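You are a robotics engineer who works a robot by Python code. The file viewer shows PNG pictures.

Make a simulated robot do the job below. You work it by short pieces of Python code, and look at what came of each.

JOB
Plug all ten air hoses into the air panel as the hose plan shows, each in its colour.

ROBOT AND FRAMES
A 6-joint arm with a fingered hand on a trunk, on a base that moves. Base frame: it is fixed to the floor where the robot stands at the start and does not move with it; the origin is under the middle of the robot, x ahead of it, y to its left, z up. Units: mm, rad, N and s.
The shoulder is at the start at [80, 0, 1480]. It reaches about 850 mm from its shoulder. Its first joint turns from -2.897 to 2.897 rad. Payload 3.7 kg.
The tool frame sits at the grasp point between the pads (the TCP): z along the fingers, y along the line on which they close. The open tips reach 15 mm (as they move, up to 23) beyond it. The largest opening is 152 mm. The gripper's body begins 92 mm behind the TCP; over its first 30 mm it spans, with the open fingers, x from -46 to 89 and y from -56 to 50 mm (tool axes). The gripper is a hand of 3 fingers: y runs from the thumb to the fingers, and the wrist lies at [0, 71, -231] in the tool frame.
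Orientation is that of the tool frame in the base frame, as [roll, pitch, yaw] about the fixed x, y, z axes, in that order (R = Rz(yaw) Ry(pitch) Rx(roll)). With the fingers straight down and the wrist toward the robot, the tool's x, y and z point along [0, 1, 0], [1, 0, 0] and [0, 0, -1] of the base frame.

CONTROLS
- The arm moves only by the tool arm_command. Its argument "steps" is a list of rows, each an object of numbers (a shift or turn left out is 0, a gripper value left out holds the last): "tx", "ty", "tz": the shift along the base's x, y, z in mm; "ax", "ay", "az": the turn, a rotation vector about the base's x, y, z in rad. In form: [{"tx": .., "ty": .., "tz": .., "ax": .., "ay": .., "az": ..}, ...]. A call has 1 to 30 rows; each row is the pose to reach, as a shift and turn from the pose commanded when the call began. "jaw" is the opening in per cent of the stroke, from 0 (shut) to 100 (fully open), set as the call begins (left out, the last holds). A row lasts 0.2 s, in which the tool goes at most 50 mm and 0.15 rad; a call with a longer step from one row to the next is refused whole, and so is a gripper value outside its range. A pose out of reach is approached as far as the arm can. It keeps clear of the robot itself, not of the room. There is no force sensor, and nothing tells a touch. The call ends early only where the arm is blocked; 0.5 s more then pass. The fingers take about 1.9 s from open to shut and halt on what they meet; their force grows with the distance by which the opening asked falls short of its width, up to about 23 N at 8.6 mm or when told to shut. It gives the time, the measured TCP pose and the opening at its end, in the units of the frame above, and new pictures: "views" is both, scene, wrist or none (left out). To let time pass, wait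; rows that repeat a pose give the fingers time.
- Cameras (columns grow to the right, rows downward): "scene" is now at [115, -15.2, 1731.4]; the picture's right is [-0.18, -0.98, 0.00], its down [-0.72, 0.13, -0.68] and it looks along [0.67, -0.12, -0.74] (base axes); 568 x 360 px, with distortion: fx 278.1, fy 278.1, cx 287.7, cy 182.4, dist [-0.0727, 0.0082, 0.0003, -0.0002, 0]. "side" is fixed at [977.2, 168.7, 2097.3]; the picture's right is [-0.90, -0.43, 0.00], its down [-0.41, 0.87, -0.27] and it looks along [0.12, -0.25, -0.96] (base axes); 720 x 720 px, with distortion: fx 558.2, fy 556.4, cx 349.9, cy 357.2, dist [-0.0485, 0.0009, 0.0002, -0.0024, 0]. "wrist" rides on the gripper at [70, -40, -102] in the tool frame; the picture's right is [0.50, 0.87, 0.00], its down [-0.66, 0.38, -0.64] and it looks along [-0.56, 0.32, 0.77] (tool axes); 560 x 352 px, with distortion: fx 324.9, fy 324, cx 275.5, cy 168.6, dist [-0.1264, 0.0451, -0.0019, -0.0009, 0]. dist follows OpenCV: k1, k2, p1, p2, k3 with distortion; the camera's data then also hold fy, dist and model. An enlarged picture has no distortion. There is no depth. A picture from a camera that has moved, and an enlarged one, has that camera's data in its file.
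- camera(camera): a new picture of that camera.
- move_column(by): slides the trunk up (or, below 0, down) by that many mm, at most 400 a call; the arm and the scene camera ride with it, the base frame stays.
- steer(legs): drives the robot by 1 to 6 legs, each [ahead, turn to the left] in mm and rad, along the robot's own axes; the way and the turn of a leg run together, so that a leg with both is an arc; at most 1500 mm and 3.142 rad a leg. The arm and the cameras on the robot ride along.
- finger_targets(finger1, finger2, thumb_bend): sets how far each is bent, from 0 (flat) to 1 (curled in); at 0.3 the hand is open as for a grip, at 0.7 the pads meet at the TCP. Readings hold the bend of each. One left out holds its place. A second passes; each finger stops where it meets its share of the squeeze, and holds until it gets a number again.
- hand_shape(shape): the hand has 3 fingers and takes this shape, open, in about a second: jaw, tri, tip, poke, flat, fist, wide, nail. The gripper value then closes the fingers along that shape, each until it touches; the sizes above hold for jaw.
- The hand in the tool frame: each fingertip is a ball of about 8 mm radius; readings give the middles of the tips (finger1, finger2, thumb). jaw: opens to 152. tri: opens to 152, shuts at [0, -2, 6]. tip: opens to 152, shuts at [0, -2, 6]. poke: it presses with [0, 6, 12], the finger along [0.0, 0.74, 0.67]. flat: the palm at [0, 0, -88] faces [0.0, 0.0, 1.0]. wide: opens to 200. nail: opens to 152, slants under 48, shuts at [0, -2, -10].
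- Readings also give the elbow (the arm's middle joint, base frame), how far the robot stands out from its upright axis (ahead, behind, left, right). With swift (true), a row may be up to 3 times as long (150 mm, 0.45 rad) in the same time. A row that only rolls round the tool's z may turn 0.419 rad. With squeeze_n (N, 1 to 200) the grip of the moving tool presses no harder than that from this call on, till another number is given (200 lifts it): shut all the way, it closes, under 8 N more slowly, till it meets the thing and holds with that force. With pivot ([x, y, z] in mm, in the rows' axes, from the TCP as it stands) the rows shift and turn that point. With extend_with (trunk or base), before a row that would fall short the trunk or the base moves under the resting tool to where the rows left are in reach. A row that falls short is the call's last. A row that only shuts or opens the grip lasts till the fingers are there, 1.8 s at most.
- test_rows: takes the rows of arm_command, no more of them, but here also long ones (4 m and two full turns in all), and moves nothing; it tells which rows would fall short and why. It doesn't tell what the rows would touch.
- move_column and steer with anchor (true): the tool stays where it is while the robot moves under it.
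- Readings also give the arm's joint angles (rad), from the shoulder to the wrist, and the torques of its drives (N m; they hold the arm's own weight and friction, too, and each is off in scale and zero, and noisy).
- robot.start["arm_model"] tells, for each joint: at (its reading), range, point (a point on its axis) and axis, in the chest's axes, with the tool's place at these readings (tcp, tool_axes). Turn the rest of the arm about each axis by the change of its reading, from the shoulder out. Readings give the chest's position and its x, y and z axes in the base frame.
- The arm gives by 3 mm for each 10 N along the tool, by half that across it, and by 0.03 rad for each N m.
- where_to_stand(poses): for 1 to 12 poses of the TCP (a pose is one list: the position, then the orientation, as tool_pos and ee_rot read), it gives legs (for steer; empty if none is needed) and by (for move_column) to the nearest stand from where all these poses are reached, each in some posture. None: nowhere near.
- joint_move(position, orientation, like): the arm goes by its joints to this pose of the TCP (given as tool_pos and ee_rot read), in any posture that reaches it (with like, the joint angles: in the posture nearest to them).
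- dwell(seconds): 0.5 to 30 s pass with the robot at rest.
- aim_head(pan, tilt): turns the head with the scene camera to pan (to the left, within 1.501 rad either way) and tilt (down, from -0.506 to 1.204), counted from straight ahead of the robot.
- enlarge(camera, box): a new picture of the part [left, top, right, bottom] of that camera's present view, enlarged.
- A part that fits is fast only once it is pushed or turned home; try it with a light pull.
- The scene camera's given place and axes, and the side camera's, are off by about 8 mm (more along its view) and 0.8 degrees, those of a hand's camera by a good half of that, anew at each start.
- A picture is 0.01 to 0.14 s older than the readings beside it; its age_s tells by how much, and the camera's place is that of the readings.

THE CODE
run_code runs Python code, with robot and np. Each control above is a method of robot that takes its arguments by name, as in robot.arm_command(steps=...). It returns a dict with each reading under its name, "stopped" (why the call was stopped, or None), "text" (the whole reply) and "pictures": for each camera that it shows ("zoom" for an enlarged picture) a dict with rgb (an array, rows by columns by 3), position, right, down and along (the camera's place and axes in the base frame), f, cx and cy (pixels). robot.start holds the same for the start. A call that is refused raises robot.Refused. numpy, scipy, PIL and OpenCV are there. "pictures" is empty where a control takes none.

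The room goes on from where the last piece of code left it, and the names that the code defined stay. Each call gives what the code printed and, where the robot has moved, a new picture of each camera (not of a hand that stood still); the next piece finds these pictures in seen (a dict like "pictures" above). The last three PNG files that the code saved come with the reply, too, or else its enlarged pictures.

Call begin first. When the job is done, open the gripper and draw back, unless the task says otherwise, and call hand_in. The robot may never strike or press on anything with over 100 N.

Request:
begin()

```text
The code runs in /workdir/runs/start0.
time: 0.0
tool_pos: [354.6, 351.9, 952.8]
ee_rot: [-3.141, 0.001, 1.571]
opening: 151.8
shape: jaw
bend: [0.3, 0.3, 0.3]
fingertips: [[72.8, 42.3, 5.5], [-72.7, 41.8, 5.7], [-0.7, -83.5, 5.9]]
joint angles: [-0.796, 0.644, 0.0, 0.887, 0.531, -2.002, 0.904]
joint torques: [0.11, 14.07, 0.29, 5.32, 0.37, -0.45, -0.08]
elbow: [241.5, 165.1, 1226.9]
trunk travel left (down, up): [-840.0, 0.0]
robot x, y, heading: [-0.2, -1.8, 0.004]
stands out: [487.0, 268.0, 448.0, 304.0]
chest position: [-0.8, -0.1, 1480.3]
chest axes: [[1.0, 0.0, 0.0], [0.0, 1.0, -0.0001], [0.0, 0.0001, 1.0]]
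head pan, tilt: [-0.18, 0.829]
at 0 s; pictures: scene, wrist, side
```

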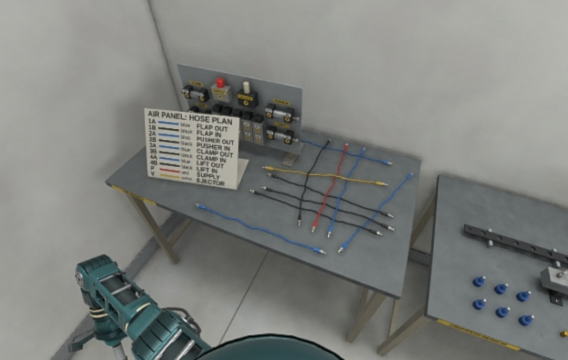

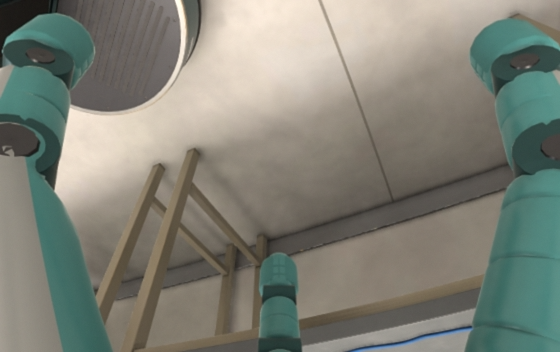

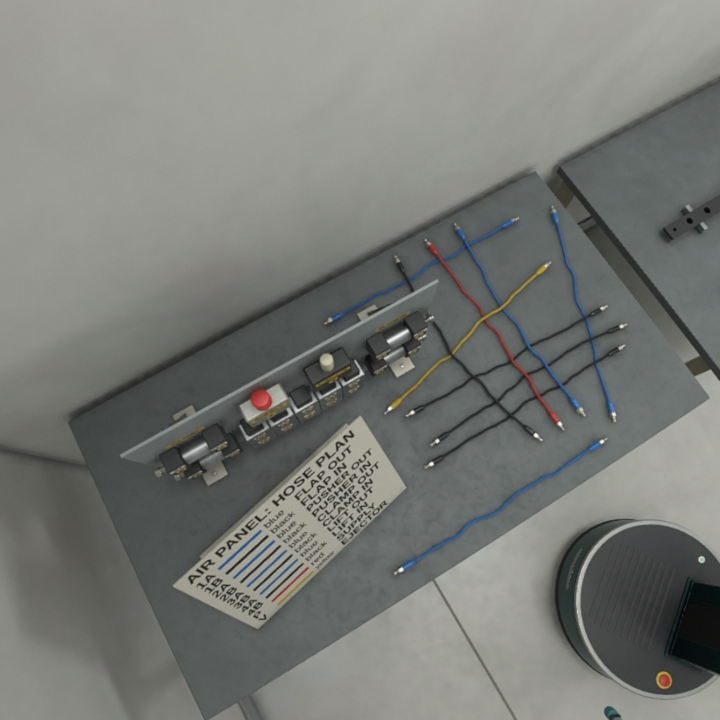

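```python
import json
print(robot.start.keys())
print(robot.start['arm_model'])
for k,p in robot.start['pictures'].items():
    print(k,{a:(b if a!='rgb' else b.shape) for a,b in p.items()})
r=robot.enlarge(camera='scene',box=[135,95,255,195])
r=robot.enlarge(camera='scene',box=[170,55,320,170])
r=robot.enlarge(camera='side',box=[110,260,460,510])
```

```text
dict_keys(['stopped', 'text', 'time', 'tool_pos', 'ee_rot', 'opening', 'shape', 'bend', 'fingertips', 'joint angles', 'joint torques', 'elbow', 'trunk travel left (down, up)', 'robot x, y, heading', 'stands out', 'chest position', 'chest axes', 'head pan, tilt', 'pictures', 'arm_model'])
{'at': [-0.79552, 0.64315, 0.0, 0.88733, 0.53041, -2.00189, 0.90408], 'range': [[-2.86234, 2.86234], [-1.15192, 2.16421], [0.0, 0.0], [0.03491, 2.56563], [-2.86234, 2.86234], [-2.00713, 0.95993], [-3.00197, 3.00197]], 'point': [[80.0, -0.2, 98.3], [80.0, -0.2, 0.1], [123.0, 43.7, -81.9], [242.9, 166.1, -252.0], [300.5, 224.8, -290.4], [424.9, 351.8, -297.5], [380.0, 351.9, -351.2]], 'axis': [[0.0, 0.0001, -1.0], [0.7142, -0.6999, -0.0001], [0.0, 0.0, 0.0], [0.7142, -0.6999, -0.0001], [0.6994, 0.7136, -0.0402], [0.6018, -0.6183, -0.5056], [-0.6426, 0.0011, -0.7662]], 'slides': [False, False, False, False, False, False, False], 'tcp': [354.3, 352.1, -528.1], 'tool_axes': [[0.0006, 1.0, 0.0009], [1.0, -0.0006, 0.0003], [0.0003, 0.0009, -1.0]]}
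scene {'position': array([ 115. ,  -15.2, 1731.4]), 'right': array([-1.783e-01, -9.840e-01,  1.000e-04]), 'down': array([-0.7249,  0.1313, -0.6762]), 'along': array([ 0.6653, -0.1206, -0.7367]), 'f': 278.1, 'cx': 287.7, 'cy': 182.4, 'fy': 278.1, 'dist': array([-0.0727,  0.0082,  0.0003, -0.0002,  0.    ]), 'model': 'radial', 'age_s': 0.086, 'rgb': (360, 568, 3)}
wrist {'position': array([ 314.5,  422.4, 1054.1]), 'right': array([8.665e-01, 4.992e-01, 7.000e-04]), 'down': array([ 0.3817, -0.6634,  0.6436]), 'along': array([ 0.3218, -0.5573, -0.7654]), 'f': 324.9, 'cx': 275.5, 'cy': 168.6, 'fy': 324.0, 'dist': array([-0.1264,  0.0451, -0.0019, -0.0009,  0.    ]), 'model': 'radial', 'age_s': 0.081, 'rgb': (352, 560, 3)}
side {'position': array([ 977.2,  168.7, 2097.3]), 'right': array([-0.9025, -0.4307,  0.    ]), 'down': array([-0.4145,  0.8685, -0.2718]), 'along': array([ 0.1171, -0.2453, -0.9624]), 'f': 558.2, 'cx': 349.9, 'cy': 357.2, 'fy': 556.4, 'dist': array([-0.0485,  0.0009,  0.0002, -0.0024,  0.    ]), 'model': 'radial', 'age_s': 0.096, 'rgb': (720, 720, 3)}
at 0 s; pictures: 002_zoom.png, 003_zoom.png, 004_zoom.png
```

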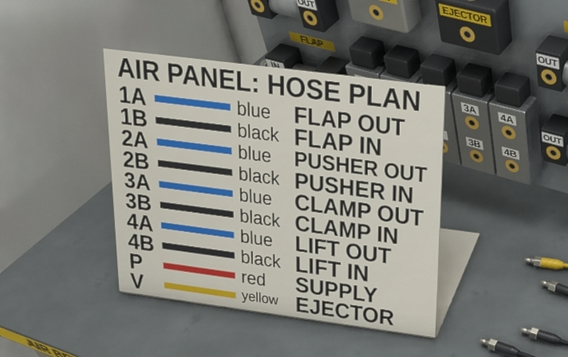

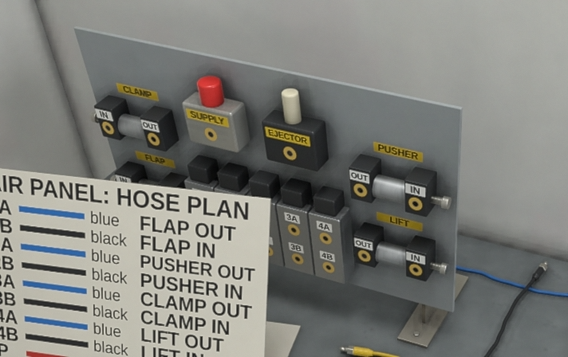

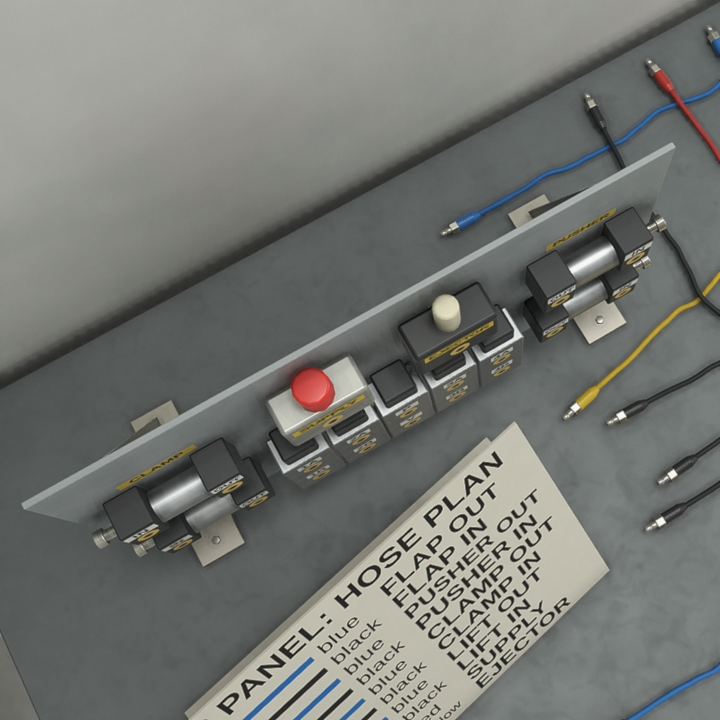

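```python
import time, cv2
from PIL import Image
from scipy.spatial.transform import Rotation as Ro
np.set_printoptions(precision=3,suppress=True,linewidth=160)
def Kof(p):
    return np.array([[p['f'],0,p['cx']],[0,p.get('fy',p['f']),p['cy']],[0,0,1.]]), np.array(p.get('dist',np.zeros(5)),float)
def Rof(p):
    R=np.array([p['right'],p['down'],p['along']],float).T
    u,s,vt=np.linalg.svd(R); return u@vt
def ray(p,uv):
    K,d=Kof(p)
    x=cv2.undistortPointsIter(np.array(uv,float).reshape(-1,1,2),K,d,None,None,(3,50,1e-9)).reshape(2)
    v=Rof(p)@np.array([x[0],x[1],1.]); return np.array(p['position'],float),v/np.linalg.norm(v)
def proj(p,X):
    K,d=Kof(p); X=np.array(X,float).reshape(-1,3)
    Y=(X-p['position'])@Rof(p)
    uv,_=cv2.projectPoints(Y.reshape(-1,1,3),np.zeros(3),np.zeros(3),K,d)
    return uv.reshape(-1,2).squeeze()
def tri(obs):
    A=np.zeros((3,3));b=np.zeros(3);rs=[]
    for p,uv in obs:
        o,v=ray(p,uv);M=np.eye(3)-np.outer(v,v);A+=M;b+=M@o;rs.append((o,M))
    X=np.linalg.solve(A,b); return X,[round(float(np.linalg.norm(M@(X-o))),1) for o,M in rs]
def onz(p,uv,z):
    o,v=ray(p,uv); return o+v*(z-o[2])/v[2]
S0=robot.start['pictures']
print(r.keys()); print({a:(b if a!='rgb' else b.shape) for a,b in r['pictures']['zoom'].items()})
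z1=robot.enlarge(camera='side',box=[360,180,660,480])['pictures']['zoom']
z2=robot.enlarge(camera='scene',box=[240,125,430,265])['pictures']['zoom']
z3=robot.enlarge(camera='side',box=[500,380,620,500])['pictures']['zoom']
for n,a,b in [('tableNR',(399,297),(709,398)),('tableFR',(421,159),(536,172)),('tableNL',(106,183),(205,719)),('panelTL',(177,64),(121,456)),('panelTR',(303,89),(438,281)),('cardTL',(144,108),(173,585)),('cardTR',(239,118),(360,417)),('cardBR',(237,190),(407,487)),('blueend1',(325,252),(606,440)),('blueend2',(195,205),(394,574))]:
    print(n,tri([(S0['scene'],a),(S0['side'],b)]))
```

```text
dict_keys(['stopped', 'text', '2.04 times; it has an f, cx and cy of its own', 'pictures'])
{'position': array([ 977.2,  168.7, 2097.3]), 'right': array([-0.902, -0.431,  0.   ]), 'down': array([-0.414,  0.869, -0.272]), 'along': array([ 0.117, -0.245, -0.962]), 'f': 1138.2, 'cx': 493.6, 'cy': 302.3, 'age_s': 0.096, 'rgb': (720, 720, 3)}
tableNR (array([ 350.625, -401.546,  890.026]), [0.4, 0.4])
tableFR (array([ 910.306, -777.007,  889.752]), [2.1, 2.1])
tableNL (array([1067.775,  653.72 ,  834.632]), [8.1, 8.1])
panelTL (array([1337.974,  244.591, 1219.57 ]), [0.4, 0.4])
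panelTR (array([1006.242, -234.536, 1230.296]), [2.2, 2.2])
cardTL (array([1192.44 ,  397.301, 1112.006]), [2.6, 2.6])
cardTR (array([1032.884,    9.536, 1117.012]), [1.3, 1.3])
cardBR (array([890.633,  60.937, 866.364]), [4.3, 4.3])
blueend1 (array([ 538.093, -214.085,  893.139]), [4.7, 4.7])
blueend2 (array([842.736, 233.051, 864.455]), [6.6, 6.6])
at 0 s; pictures: 005_zoom.png, 006_zoom.png, 007_zoom.png
```

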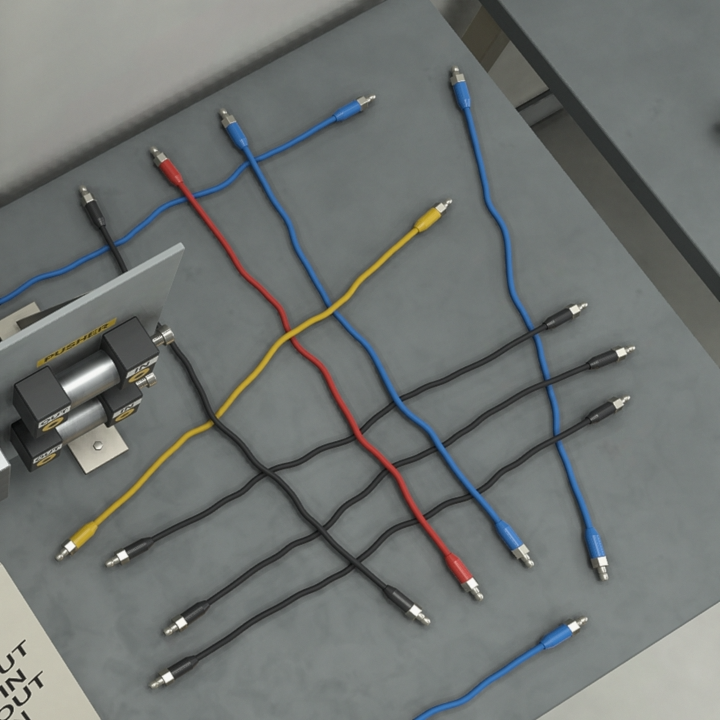

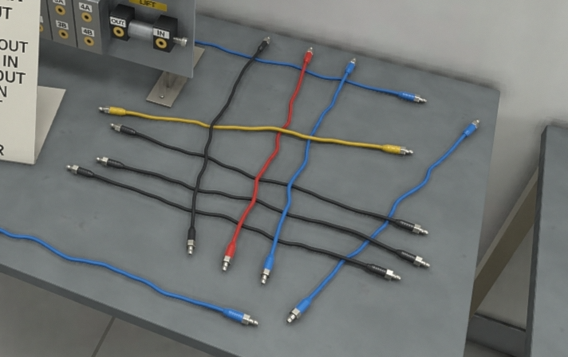

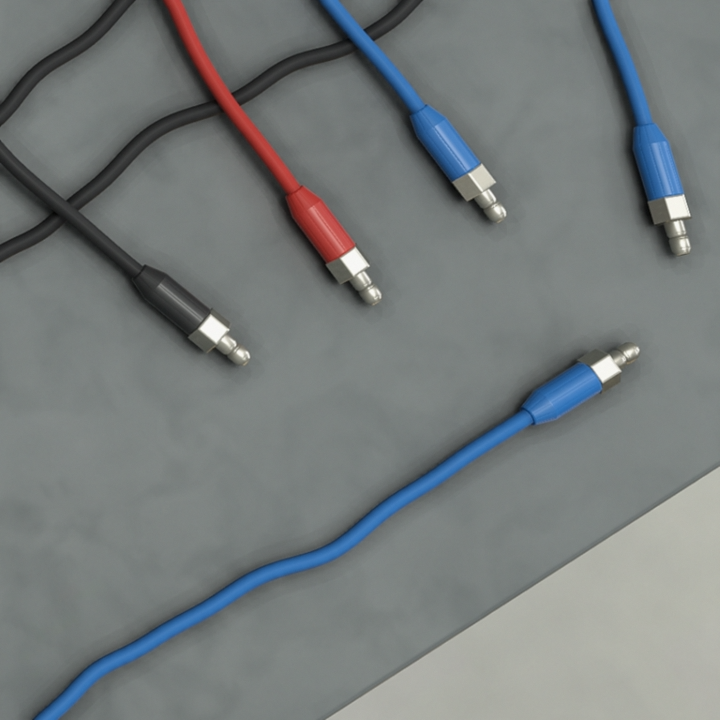

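```python
def show(r):
    print({k:r[k] for k in ['stopped','time','tool_pos','ee_rot','opening','bend','fingertips'] if k in r})
r=robot.aim_head(pan=0.9,tilt=1.0)
p=r['pictures']['scene']; print(proj(p,r['tool_pos']))
print(r['text'])
```

```text
[299.448 206.658]
time: 1.7
tool_pos: [354.6, 351.9, 952.7]
ee_rot: [-3.141, 0.001, 1.571]
opening: 151.8
shape: jaw
bend: [0.3, 0.3, 0.3]
fingertips: [[72.8, 42.3, 5.5], [-72.7, 41.8, 5.7], [-0.7, -83.5, 5.9]]
joint angles: [-0.796, 0.644, 0.0, 0.887, 0.531, -2.002, 0.904]
joint torques: [0.5, 13.55, -0.2, 4.48, 0.37, -0.37, -0.03]
elbow: [241.5, 165.1, 1226.9]
trunk travel left (down, up): [-840.0, 0.0]
robot x, y, heading: [-0.2, -1.8, 0.004]
stands out: [487.0, 268.0, 448.0, 304.0]
chest position: [-0.7, -0.1, 1480.3]
chest axes: [[1.0, 0.0, -0.0001], [0.0, 1.0, -0.0001], [0.0001, 0.0001, 1.0]]
head pan, tilt: [0.902, 1.0]
at 2 s; pictures: scene, wrist, side
```

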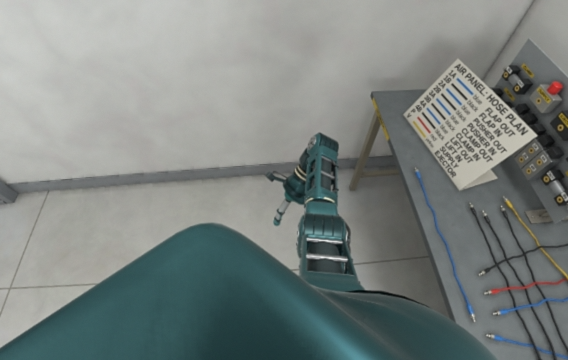

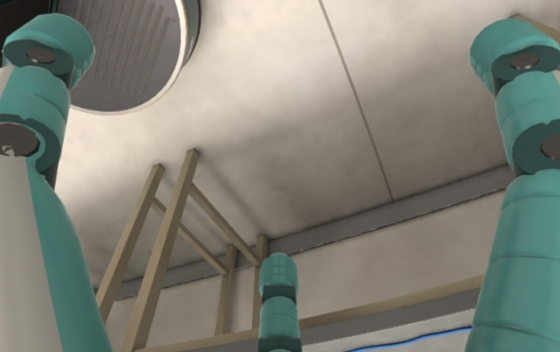

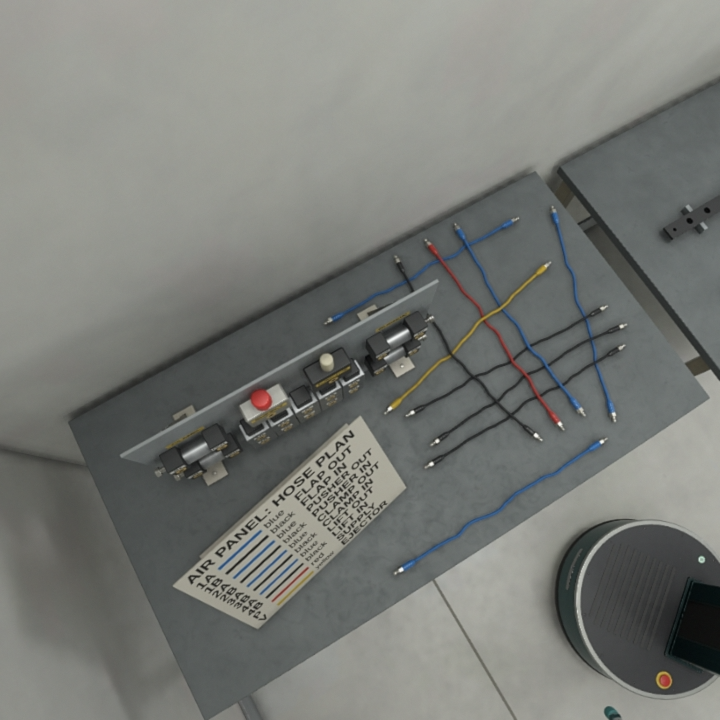

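```python
AM=robot.start['arm_model']
q0=np.array(AM['at']); PTS=np.array(AM['point']); AX=np.array(AM['axis']); RNG=np.array(AM['range'])
T0=np.eye(4); T0[:3,3]=AM['tcp']; _R=np.array(AM['tool_axes']).T; u_,s_,vt_=np.linalg.svd(_R); T0[:3,:3]=u_@vt_
JI=[0,1,3,4,5,6]
AXn=np.array([a/np.linalg.norm(a) if np.linalg.norm(a)>0 else a for a in AX])
def rodr(a,t):
    K=np.array([[0,-a[2],a[1]],[a[2],0,-a[0]],[-a[1],a[0],0]]); return np.eye(3)+np.sin(t)*K+(1-np.cos(t))*K@K
def fk(q,full=False):
    T=np.eye(4);P=[];A=[]
    for i in JI:
        P.append(T[:3,:3]@PTS[i]+T[:3,3]);A.append(T[:3,:3]@AXn[i])
        R=rodr(AXn[i],q[i]-q0[i]);M=np.eye(4);M[:3,:3]=R;M[:3,3]=PTS[i]-R@PTS[i];T=T@M
    T=T@T0
    return (T,np.array(P),np.array(A)) if full else T
def ik(pos,R,qi,it=60):
    q=np.array(qi,float).copy()
    for k in range(it):
        T,P,A=fk(q,True)
        e=np.r_[(pos-T[:3,3])/300,Ro.from_matrix(R@T[:3,:3].T).as_rotvec()]
        n=np.linalg.norm(e)
        if n<1e-4: return q,n
        J=np.vstack([np.cross(A,T[:3,3]-P).T/300,A.T])
        dq=J.T@np.linalg.solve(J@J.T+(1e-4+0.02*min(n,1)**2)*np.eye(6),e)
        m=np.abs(dq).max()
        if m>0.5:dq*=0.5/m
        q[JI]+=dq; q=np.clip(q,RNG[:,0],RNG[:,1])
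    return q,n
T,P,A=fk(np.zeros(7),True); print(T,P,A,sep='\n')
def E2R(e): return Ro.from_euler('xyz',e).as_matrix()
def R2E(R): return Ro.from_matrix(R).as_euler('xyz')
print(robot.test_rows(steps=[{'tz':300}])['text'])
print(robot.test_rows(steps=[{'tz':300},{'tz':500,'tx':150,'ty':-100,'ay':-1.2}])['text'])
```

```text
[[   0.       0.766    0.643  174.106]
 [   1.      -0.      -0.      -0.13 ]
 [   0.       0.643   -0.766 -824.931]
 [   0.       0.       0.       1.   ]]
[[  80.      -0.2     98.3  ]
 [  79.993   -0.197    0.1  ]
 [ 115.062   -0.128 -341.245]
 [  80.002   -0.174 -424.964]
 [  80.027   -0.092 -602.882]
 [  80.114   -0.155 -672.88 ]]
[[ 0.  0. -1.]
 [-0. -1. -0.]
 [-0. -1. -0.]
 [ 0.  0. -1.]
 [-0. -1. -0.]
 [ 0.  0. -1.]]
would fall short: row 1 (row 1: joint 5 at its end (1 is at the shoulder); short by 298.0 mm and 0.0 rad; no clear posture reaches the last pose from here; with extend_with the robot looks for a place from which the rows are in reach)
fingertips at the last pose, as now bent (base frame): [[396.0, 425.0, 1245.0], [396.0, 279.0, 1245.0], [270.0, 352.0, 1245.0]]
would fall short: row 1, 2 (row 1: joint 5 at its end (1 is at the shoulder); short by 298.0 mm and 0.0 rad; no clear posture reaches the last pose from here; it does with the tool turned by [0.0, -0.524, 0.0] rad about the base axes; with extend_with the robot looks for a place from which the rows are in reach)
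fingertips at the last pose, as now bent (base frame): [[525.0, 325.0, 1488.0], [525.0, 179.0, 1488.0], [479.0, 252.0, 1371.0]]
at 2 s; pictures: scene, wrist, side
```

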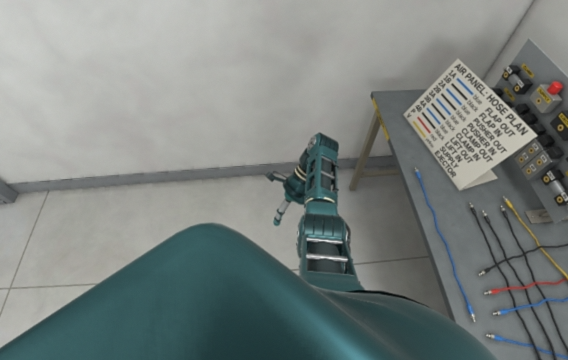

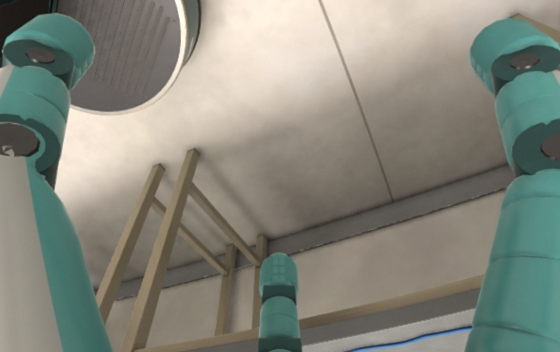

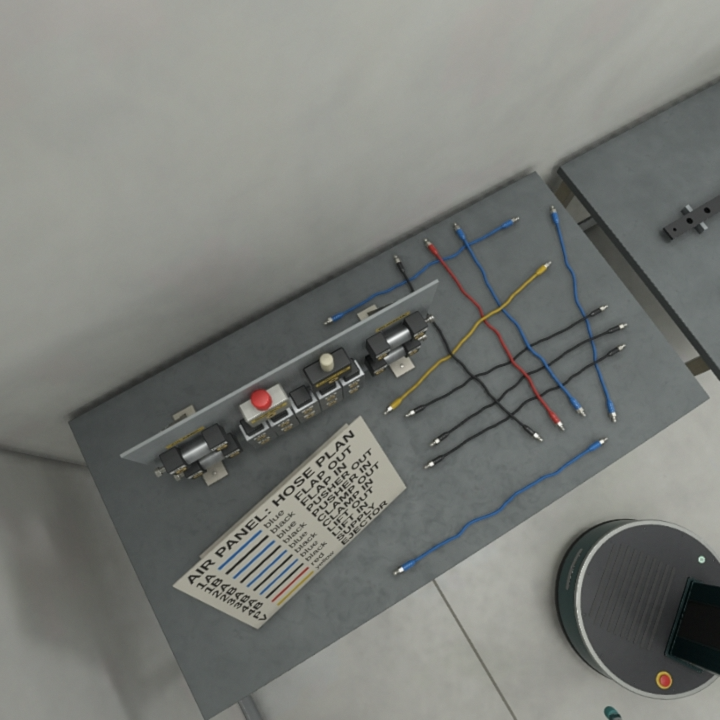

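```python
ST={}
def upd(r):
    global ST
    if 'tool_pos' in r: ST=r
    return r
upd(r)
def chestT(s=None):
    s=s or ST
    C=np.eye(4);C[:3,3]=s['chest position'];R=np.array(s['chest axes']).T;u,_,vt=np.linalg.svd(R);C[:3,:3]=u@vt;return C
def toolT(s=None):
    s=s or ST
    T=np.eye(4);T[:3,3]=s['tool_pos'];T[:3,:3]=E2R(s['ee_rot']);return T
q=np.array([-0.8,0.7,0,1.5,0,-0.6,0.0])
T=chestT()@fk(q);print(T)
r=upd(robot.joint_move(position=T[:3,3].tolist(),orientation=R2E(T[:3,:3]).tolist(),like=q.tolist()));print(r['text'])
r=upd(robot.aim_head(pan=0.9,tilt=0.6))
p=r['pictures']['scene'];print(proj(p,r['tool_pos']))
```

```text
[[  -0.717   -0.463    0.521  565.688]
 [   0.697   -0.477    0.536  500.442]
 [   0.       0.747    0.665 1468.031]
 [   0.       0.       0.       1.   ]]
time: 4.2
tool_pos: [565.1, 501.1, 1468.0]
ee_rot: [0.842, 0.001, 2.37]
opening: 151.8
shape: jaw
bend: [0.3, 0.3, 0.3]
fingertips: [[72.8, 42.3, 5.5], [-72.7, 41.8, 5.7], [-0.7, -83.5, 5.9]]
joint angles: [-0.801, 0.7, 0.0, 1.504, -0.003, -0.604, 0.002]
joint torques: [0.23, 16.04, -0.09, 5.9, -0.11, 1.17, 0.04]
elbow: [251.0, 177.6, 1239.7]
trunk travel left (down, up): [-840.0, 0.0]
robot x, y, heading: [-0.2, -1.8, 0.004]
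stands out: [622.0, 268.0, 558.0, 304.0]
chest position: [-0.7, -0.1, 1480.3]
chest axes: [[1.0, 0.0, -0.0001], [0.0, 1.0, -0.0001], [0.0001, 0.0001, 1.0]]
head pan, tilt: [0.902, 1.0]
[332.177 132.761]
at 5 s; pictures: scene, wrist, side
```

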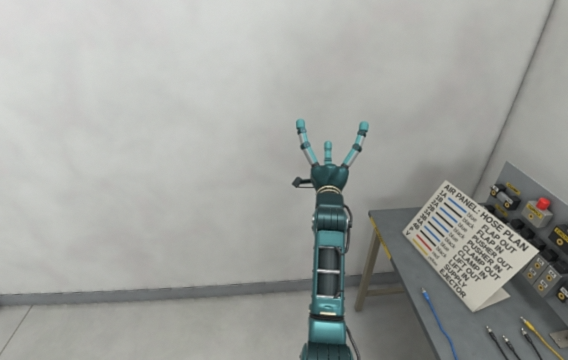

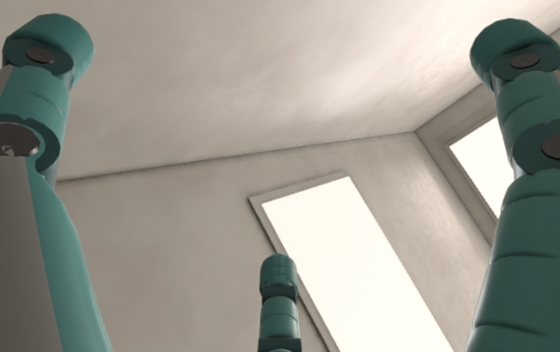

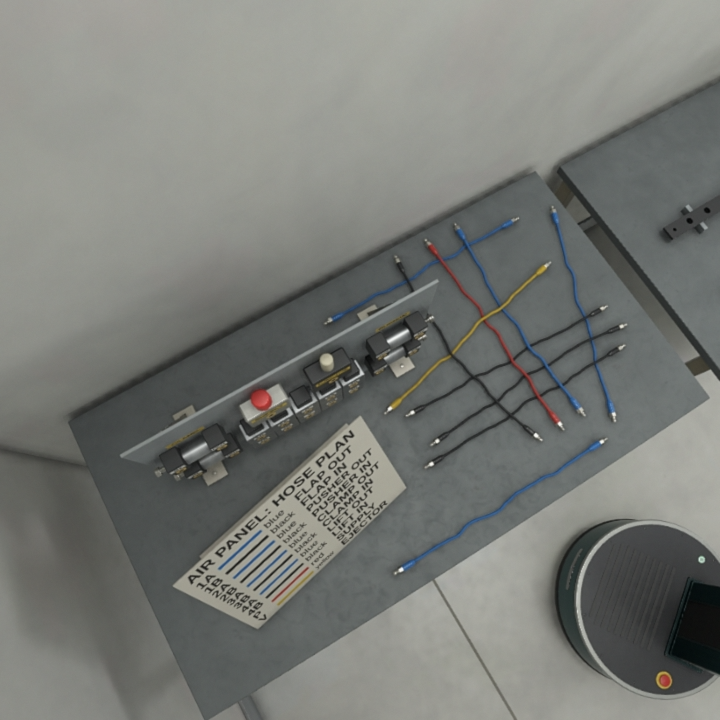

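```python
q=np.array([-0.8,0.7,0,1.9,0,-0.6,0.0])
T=chestT()@fk(q)
r=upd(robot.joint_move(position=T[:3,3].tolist(),orientation=R2E(T[:3,:3]).tolist(),like=q.tolist()))
r=upd(robot.aim_head(pan=0.85,tilt=0.3))
p=r['pictures']['scene'];c=proj(p,toolT()[:3,3]-50*toolT()[:3,2]);print(c)
def zoom(cam,c,w,h=None):
    W,H={'scene':(568,360),'wrist':(560,352),'side':(720,720)}[cam]
    h=h or w*H/W
    l=int(round(np.clip(c[0]-w/2,0,W-w)));t=int(round(np.clip(c[1]-h/2,0,H-h)))
    return robot.enlarge(camera=cam,box=[l,t,l+int(round(w)),t+int(round(h))])['pictures']['zoom']
def tile(ims,n,name):
    ims=[np.array(i) for i in ims]
    h=max(i.shape[0] for i in ims);w=max(i.shape[1] for i in ims)
    rows=(len(ims)+n-1)//n
    o=np.zeros((h*rows,w*n,3),np.uint8)
    for k,i in enumerate(ims):o[(k//n)*h:(k//n)*h+i.shape[0],(k%n)*w:(k%n)*w+i.shape[1]]=i
    Image.fromarray(o).save(name)
ims=[]
for sh in ['jaw','tip','nail']:
    upd(robot.hand_shape(shape=sh))
    for j in [40,25,18,12,8,0]:
        r=upd(robot.arm_command(steps=[{}]*3,jaw=j,views='wrist' if j==12 else 'none'))
        print(sh,j,r['opening'],r['bend'],r['fingertips'])
        if j==12:
            ims+= [zoom('scene',c,170)['rgb'],r['pictures']['wrist']['rgb']]
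tile(ims,2,'a.png')
```

```text
[322.095 209.199]
jaw 40 60.9 [0.54, 0.54, 0.54] [[33.1, 18.7, 6.1], [-34.0, 19.0, 5.8], [-0.2, -38.4, 6.0]]
jaw 25 36.6 [0.61, 0.6, 0.61] [[22.3, 13.0, 5.9], [-23.5, 13.2, 5.9], [-0.2, -27.0, 6.6]]
jaw 18 26.6 [0.63, 0.63, 0.63] [[19.1, 10.7, 6.4], [-19.0, 10.3, 5.8], [-0.6, -21.8, 5.7]]
jaw 12 18.3 [0.66, 0.66, 0.65] [[13.4, 7.5, 4.4], [-13.9, 8.3, 6.0], [1.4, -16.7, 5.9]]
jaw 8 12.0 [0.67, 0.67, 0.67] [[11.8, 6.5, 7.2], [-12.2, 7.0, 6.6], [0.4, -13.2, 6.8]]
jaw 0 0.0 [0.71, 0.71, 0.7] [[6.0, 3.2, 5.9], [-6.3, 2.9, 6.2], [-0.2, -5.7, 6.6]]
tip 40 60.0 [0.54, 0.54, 0.54] [[33.6, 18.6, 6.0], [-33.2, 19.2, 5.5], [-0.2, -38.6, 5.9]]
tip 25 39.6 [0.6, 0.6, 0.6] [[24.4, 14.4, 5.8], [-24.2, 13.6, 6.4], [-0.1, -26.7, 5.6]]
tip 18 27.6 [0.64, 0.64, 0.63] [[18.0, 9.4, 5.7], [-18.1, 9.6, 5.4], [-0.6, -21.2, 6.1]]
tip 12 17.0 [0.65, 0.65, 0.65] [[15.1, 7.4, 5.9], [-14.9, 7.9, 5.8], [-0.1, -16.9, 6.2]]
tip 8 13.6 [0.67, 0.67, 0.66] [[12.3, 7.4, 5.7], [-11.3, 7.3, 6.7], [-0.1, -14.5, 5.6]]
tip 0 0.1 [0.71, 0.71, 0.7] [[5.2, 3.5, 6.4], [-5.9, 2.2, 5.7], [0.4, -5.3, 6.5]]
nail 40 59.9 [0.56, 0.56, 0.46] [[33.1, 18.6, -1.6], [-32.6, 18.6, -1.5], [0.4, -38.1, -0.7]]
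nail 25 37.6 [0.65, 0.65, 0.52] [[23.8, 13.3, -9.9], [-23.6, 12.8, -9.4], [-0.2, -27.4, -10.0]]
nail 18 26.2 [0.69, 0.69, 0.55] [[19.3, 10.8, -9.7], [-18.8, 11.6, -9.8], [0.1, -21.8, -9.9]]
nail 12 18.1 [0.71, 0.71, 0.57] [[15.2, 8.9, -10.1], [-15.0, 8.0, -10.5], [-0.3, -17.6, -9.8]]
nail 8 11.9 [0.73, 0.73, 0.59] [[12.2, 7.0, -10.3], [-12.6, 6.9, -10.4], [0.2, -14.3, -9.7]]
nail 0 0.0 [0.76, 0.76, 0.9] [[6.4, 2.5, -9.9], [-6.3, 3.3, -10.6], [-0.3, -6.0, -11.5]]
at 39 s; pictures: scene, wrist, side, a.png
```

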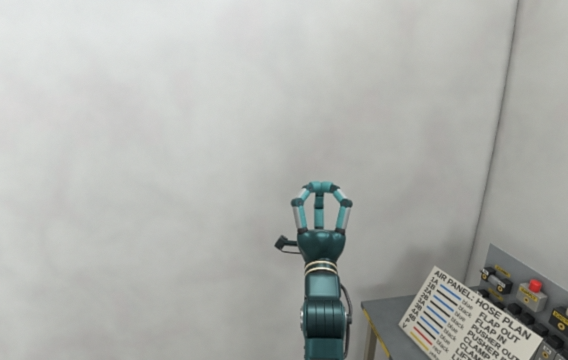

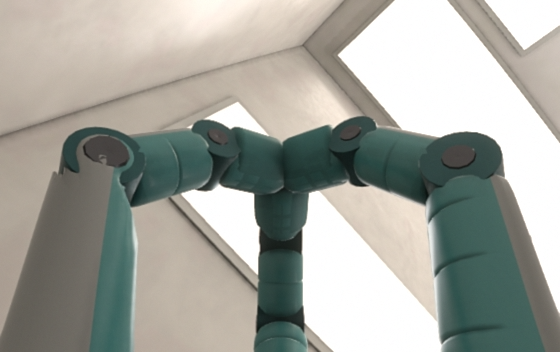

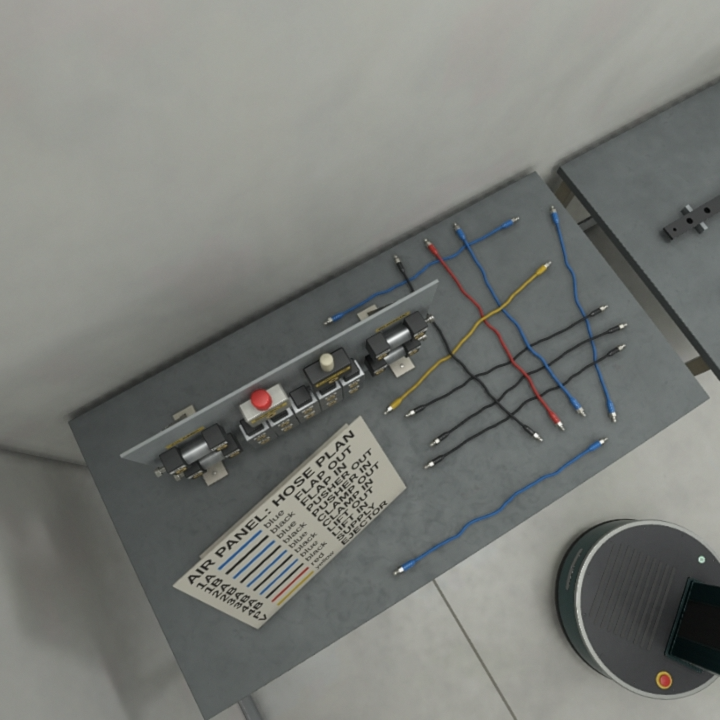

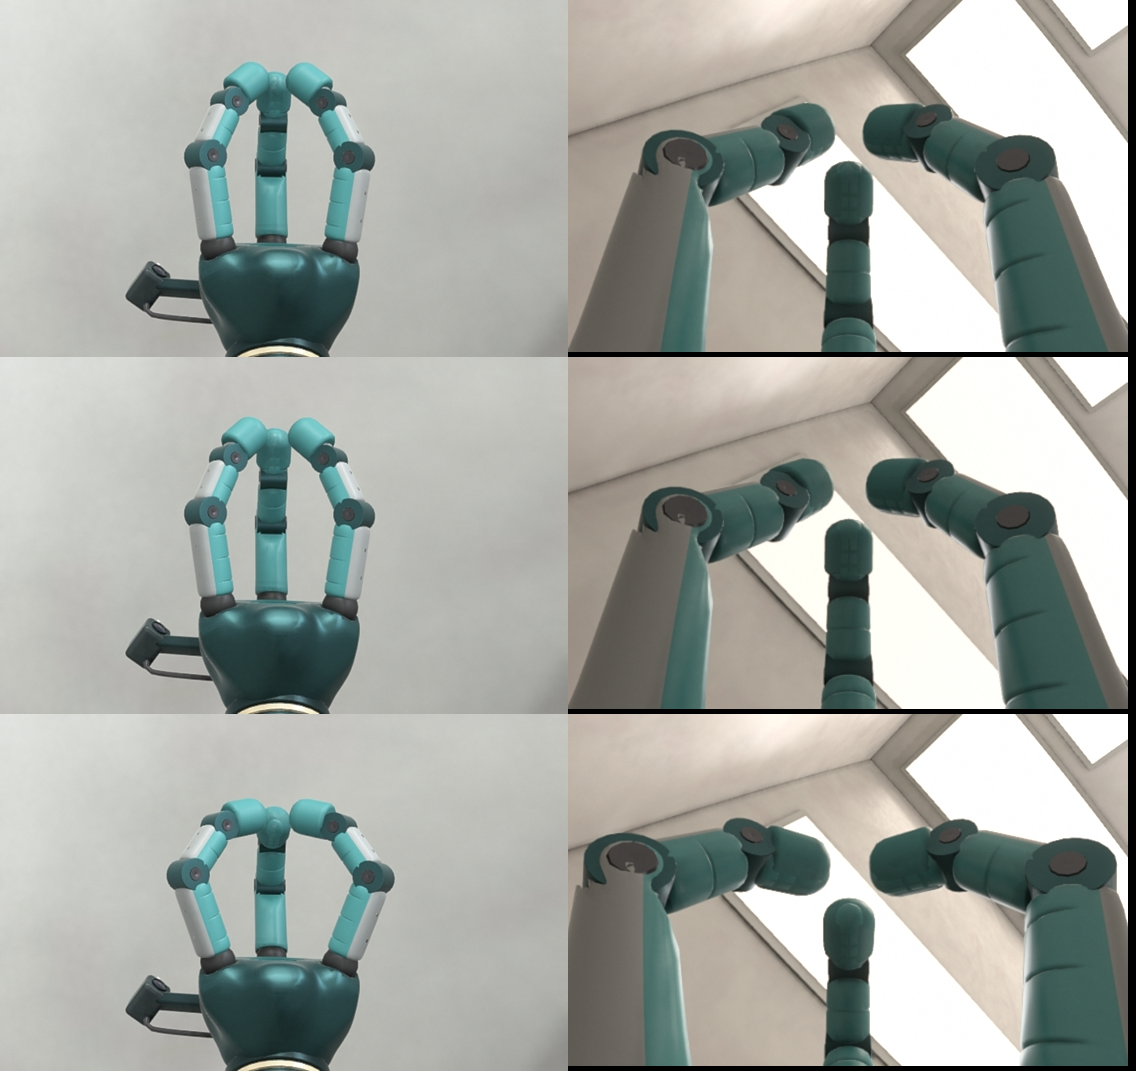

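```python
upd(robot.hand_shape(shape='jaw'))
q=np.array([-0.3,0.45,0,1.9,0,-0.6,0.0])
T=chestT()@fk(q)
r=upd(robot.joint_move(position=T[:3,3].tolist(),orientation=R2E(T[:3,:3]).tolist(),like=q.tolist()));show(r)
LK=[]
for pan,tilt in [(0.9,0.85),(-1.0,0.85),(-0.5,0.9)]:
    r=upd(robot.aim_head(pan=pan,tilt=tilt));LK.append(r['pictures']['scene'])
tile([p['rgb'] for p in LK],2,'a.png')
```

```text
{'stopped': None, 'time': 42.1, 'tool_pos': [646.6, 174.8, 1479.2], 'ee_rot': [0.696, 0.002, 1.873], 'opening': 152.1, 'bend': [0.3, 0.3, 0.3], 'fingertips': [[72.7, 43.0, 6.6], [-72.3, 42.0, 6.4], [-0.4, -85.5, 7.3]]}
at 47 s; pictures: scene, wrist, side, a.png
```

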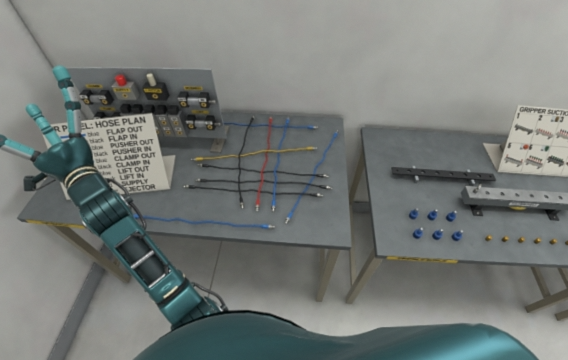

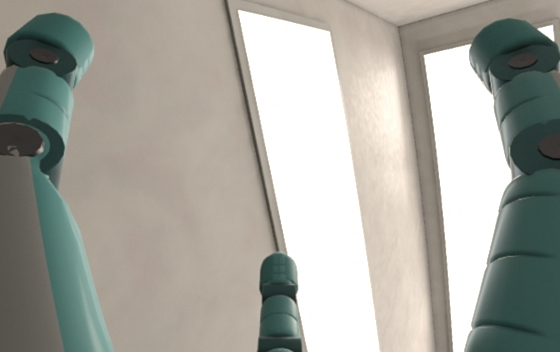

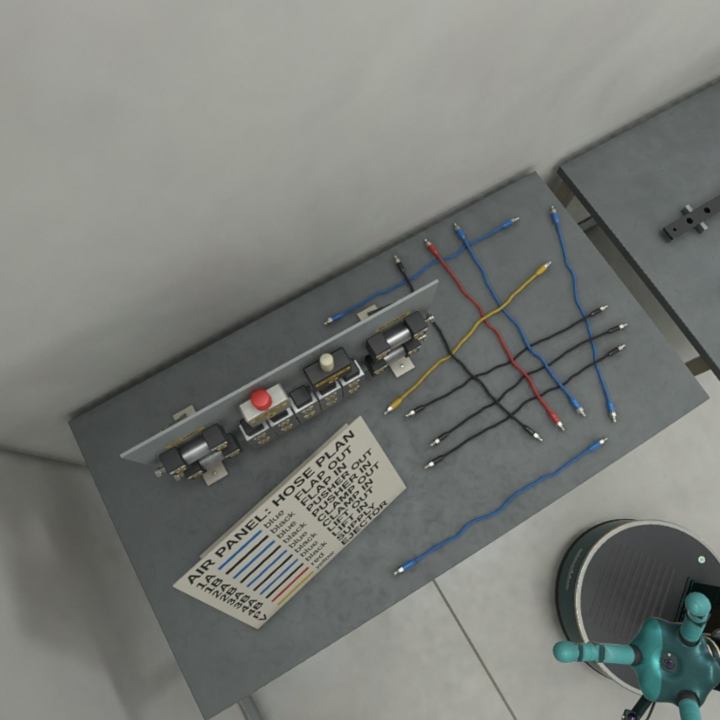

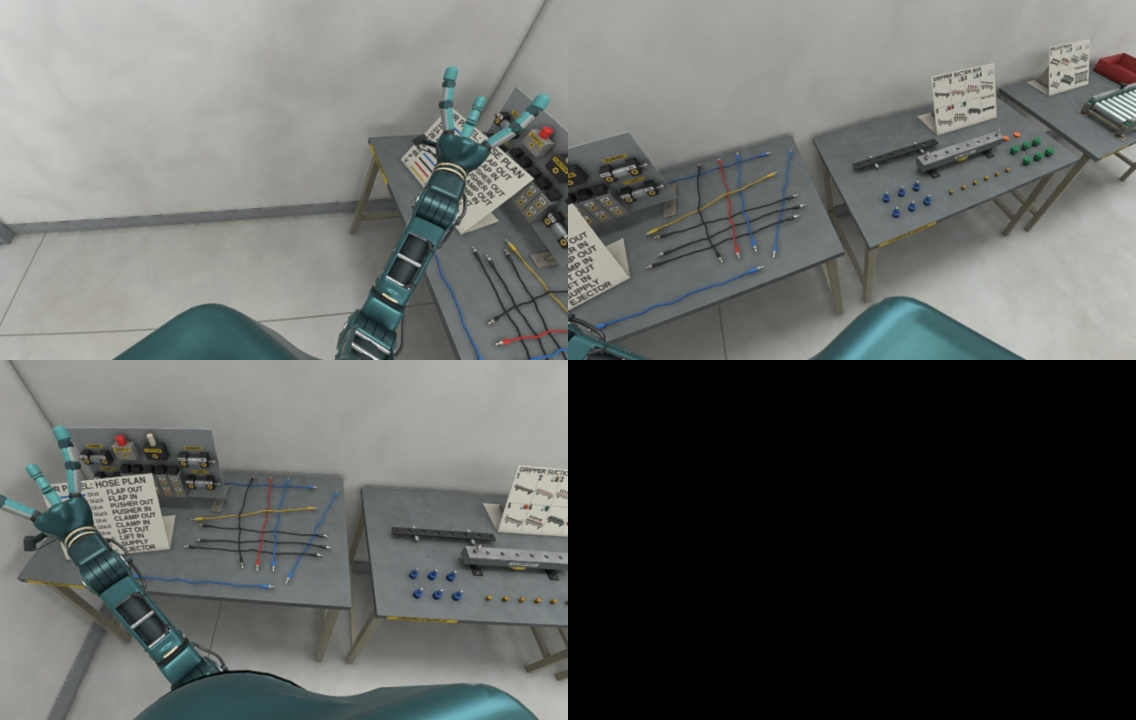

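```python
HD=-0.597
def setframe(h):
    global HD,RW
    HD=h;RW=rodr(np.array([0,0,1.]),h)   # columns d,u,z
setframe(HD)
def W(X): return np.array(X,float)@RW      # base -> table (d,u,z)
def B(X): return np.array(X,float)@RW.T
for uv in [(50,233),(200,222),(330,212),(355,233)]: print(W(onz(LK[0],uv,0)))
for uv in [(320,300),(350,302)]: print(W(onz(LK[2],uv,0)))
tg=B([170,550,0]);a=np.arctan2(tg[1],tg[0]);L=np.hypot(*tg[:2]);print(a,L)
r=upd(robot.steer(legs=[[0,a],[L,0],[0,HD-a]]));print(r['text'])
r=upd(robot.aim_head(pan=0,tilt=0.75))
```

```text
[-1670.999  1242.071    -0.   ]
[-534.453 1272.507    0.   ]
[ 440.071 1292.892    0.   ]
[ 588.272 1097.275    0.   ]
[ 588.908 -123.049    0.   ]
[ 592.682 -302.5      0.   ]
0.674020256694917 575.6735185849702
time: 57.7
tool_pos: [829.7, 899.9, 1477.8]
ee_rot: [0.696, -0.001, 2.554]
opening: 150.7
shape: jaw
bend: [0.3, 0.3, 0.31]
fingertips: [[72.7, 43.0, 6.6], [-72.3, 42.0, 6.4], [-0.7, -83.5, 6.5]]
joint angles: [-0.298, 0.449, 0.0, 1.906, 0.002, -0.607, 0.0]
joint torques: [0.28, 12.5, 0.07, 5.17, 0.01, 1.09, -0.04]
elbow: [604.1, 555.4, 1187.4]
trunk travel left (down, up): [-840.0, 0.0]
robot x, y, heading: [440.4, 355.7, 0.682]
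stands out: [724.0, 268.0, 304.0, 304.0]
chest position: [438.9, 356.4, 1478.8]
chest axes: [[0.7763, 0.6304, -0.0001], [-0.6304, 0.7763, 0.0], [0.0, 0.0001, 1.0]]
head pan, tilt: [-0.501, 0.902]
stopped in leg 2: the robot was blocked (the scanner: something stands in an arm's way); the commanded pose is now the measured one
at 59 s; pictures: scene, wrist, side
```

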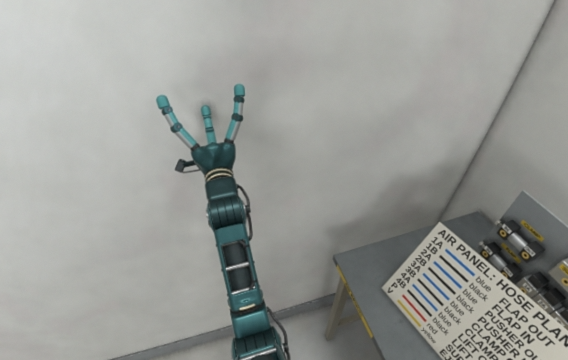

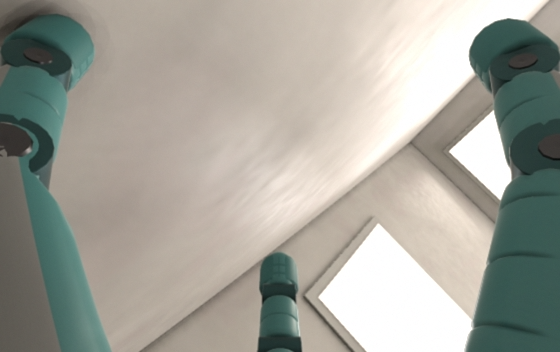

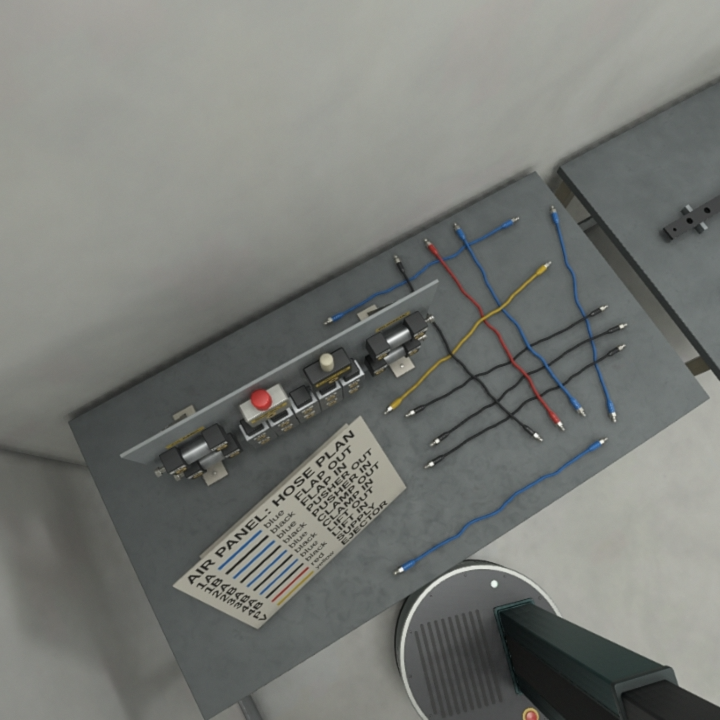

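```python
r=upd(robot.steer(legs=[[-30,0],[0,HD-0.682]]));print(r['text'])
q=np.array([0.7,0.3,0,1.7,0,-0.6,0.0])
T=chestT()@fk(q);print(W(T[:3,3]))
r=upd(robot.joint_move(position=T[:3,3].tolist(),orientation=R2E(T[:3,:3]).tolist(),like=q.tolist()));show(r)
r=upd(robot.aim_head(pan=0.1,tilt=0.75))
```

```text
time: 63.2
tool_pos: [1044.0, 108.3, 1479.3]
ee_rot: [0.698, 0.0, 1.257]
opening: 150.7
shape: jaw
bend: [0.3, 0.3, 0.31]
fingertips: [[72.7, 43.0, 6.6], [-72.3, 42.0, 6.4], [-0.7, -83.5, 6.5]]
joint angles: [-0.298, 0.45, 0.0, 1.902, 0.002, -0.606, 0.0]
joint torques: [0.5, 13.07, 0.2, 5.29, -0.15, 1.09, 0.0]
elbow: [652.7, 234.4, 1186.7]
trunk travel left (down, up): [-840.0, 0.0]
robot x, y, heading: [416.5, 340.0, -0.616]
stands out: [725.0, 268.0, 304.0, 304.0]
chest position: [414.9, 337.6, 1479.7]
chest axes: [[0.8166, -0.5771, 0.0], [0.5771, 0.8166, -0.0003], [0.0002, 0.0003, 1.0]]
head pan, tilt: [0.002, 0.75]
[ 701.401  101.641 1296.15 ]
{'stopped': None, 'time': 65.6, 'tool_pos': [636.7, -311.2, 1294.4], 'ee_rot': [1.038, 0.002, 0.262], 'opening': 150.7, 'bend': [0.3, 0.3, 0.31], 'fingertips': [[72.7, 43.0, 6.6], [-72.3, 42.0, 6.4], [-0.7, -83.5, 6.5]]}
at 67 s; pictures: scene, wrist, side
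```

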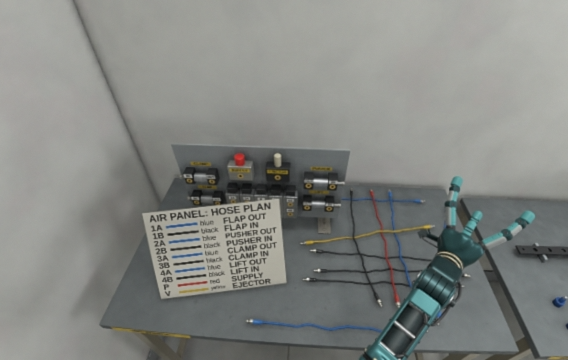

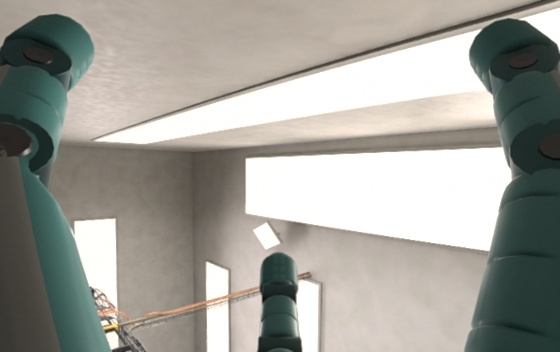

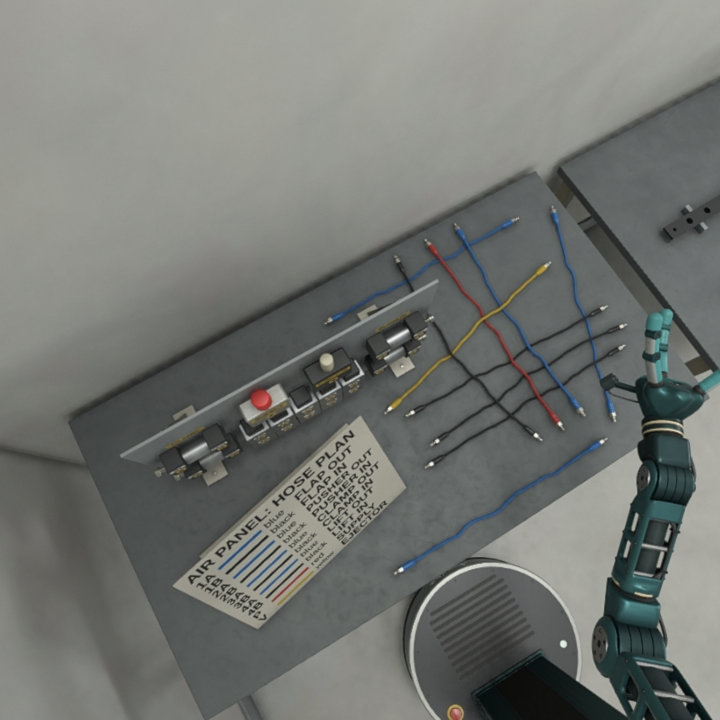

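```python
SC1=seen['scene']
zA=zoom('scene',(260,192),190)
zB=zoom('scene',(215,245),180)
zC=zoom('side',(290,520),260)
print(zA['rgb'].shape)
```

```text
(357, 568, 3)
at 67 s; pictures: 056_zoom.png, 057_zoom.png, 058_zoom.png
```

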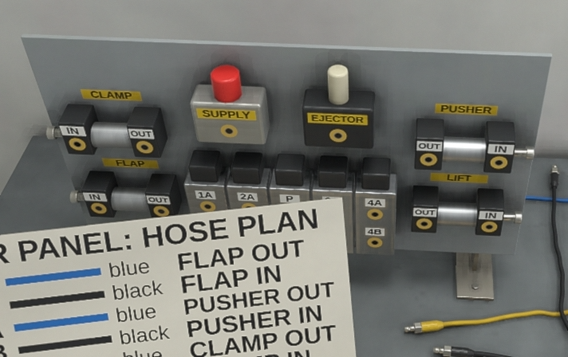

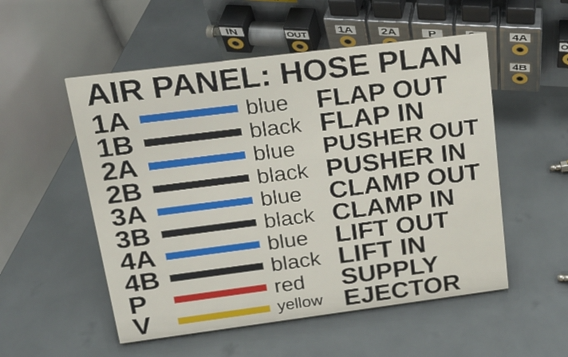

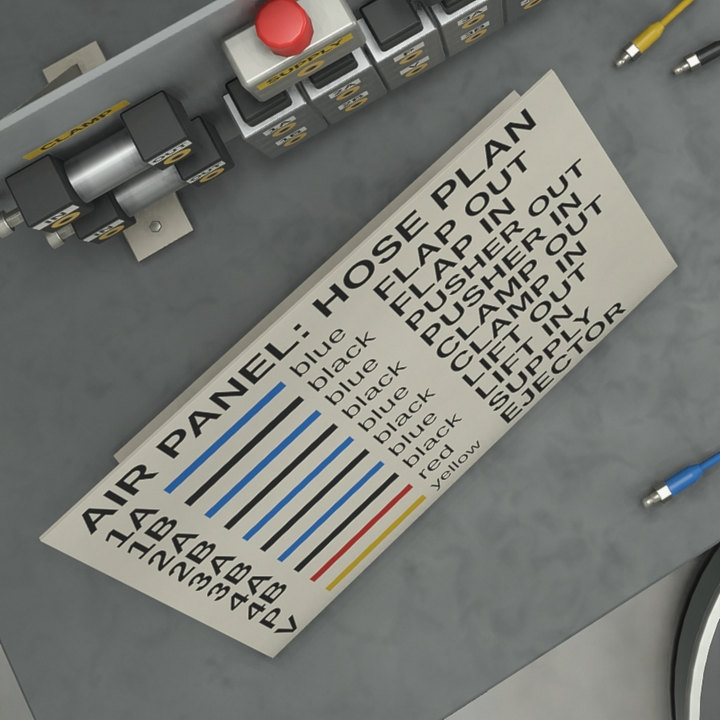

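```python
SD=S0['side']
pts={'panelTL':[(zA,(22,35)),(SD,(121,456))],'panelTR':[(zA,(551,55)),(SD,(438,281))],
'cardTL':[(zB,(64,78)),(zC,(40,539))],'cardTR':[(zB,(486,32)),(zC,(553,69))],'cardBL':[(zB,(120,343)),(zC,(273,657))],'cardBR':[(zB,(508,288)),(zC,(677,266))],
'supply':[(zA,(229,131)),(zC,(311,68))],'clampout':[(zA,(143,148)),(zC,(178,156))],'clampin':[(zA,(76,145)),(zC,(66,222))],
'flapin':[(zA,(100,208)),(zC,(111,234))],'flapout':[(zA,(162,212)),(zC,(212,174))],'1A':[(zA,(207,207)),(zC,(284,126))],
'tableNL':[(SC1,(99,325)),(SD,(205,719))],'tableFL':[(SC1,(177,177)),(SD,(69,423))],'blue2':[(SC1,(245,321)),(SD,(394,574))]}
for k,o in pts.items():
    X,e=tri(o);print(k,W(X),e)
z=zoom('scene',(300,200),60)
```

```text
panelTL [ 965.937  949.57  1231.526] [1.7, 1.7]
panelTR [ 960.051  381.325 1245.105] [5.8, 5.8]
cardTL [ 761.269  993.793 1124.395] [4.4, 4.4]
cardTR [ 847.11   590.2   1133.736] [1.4, 1.4]
cardBL [614.392 956.123 882.572] [6.0, 6.0]
cardBR [699.78  558.919 897.908] [0.9, 0.9]
supply [ 923.506  722.91  1147.401] [0.3, 0.3]
clampout [ 923.528  825.212 1114.397] [0.1, 0.1]
clampin [ 923.063  904.574 1113.194] [1.6, 1.6]
flapin [ 922.281  902.161 1009.117] [3.2, 3.2]
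flapout [ 923.064  823.369 1008.431] [1.3, 1.3]
1A [ 923.987  764.028 1022.068] [0.8, 0.8]
tableNL [ 517.727 1130.328  862.062] [7.0, 7.0]
tableFL [1200.729 1128.426  865.045] [6.2, 6.2]
blue2 [566.788 669.422 903.809] [2.2, 2.2]
at 67 s; pictures: 059_zoom.png
```

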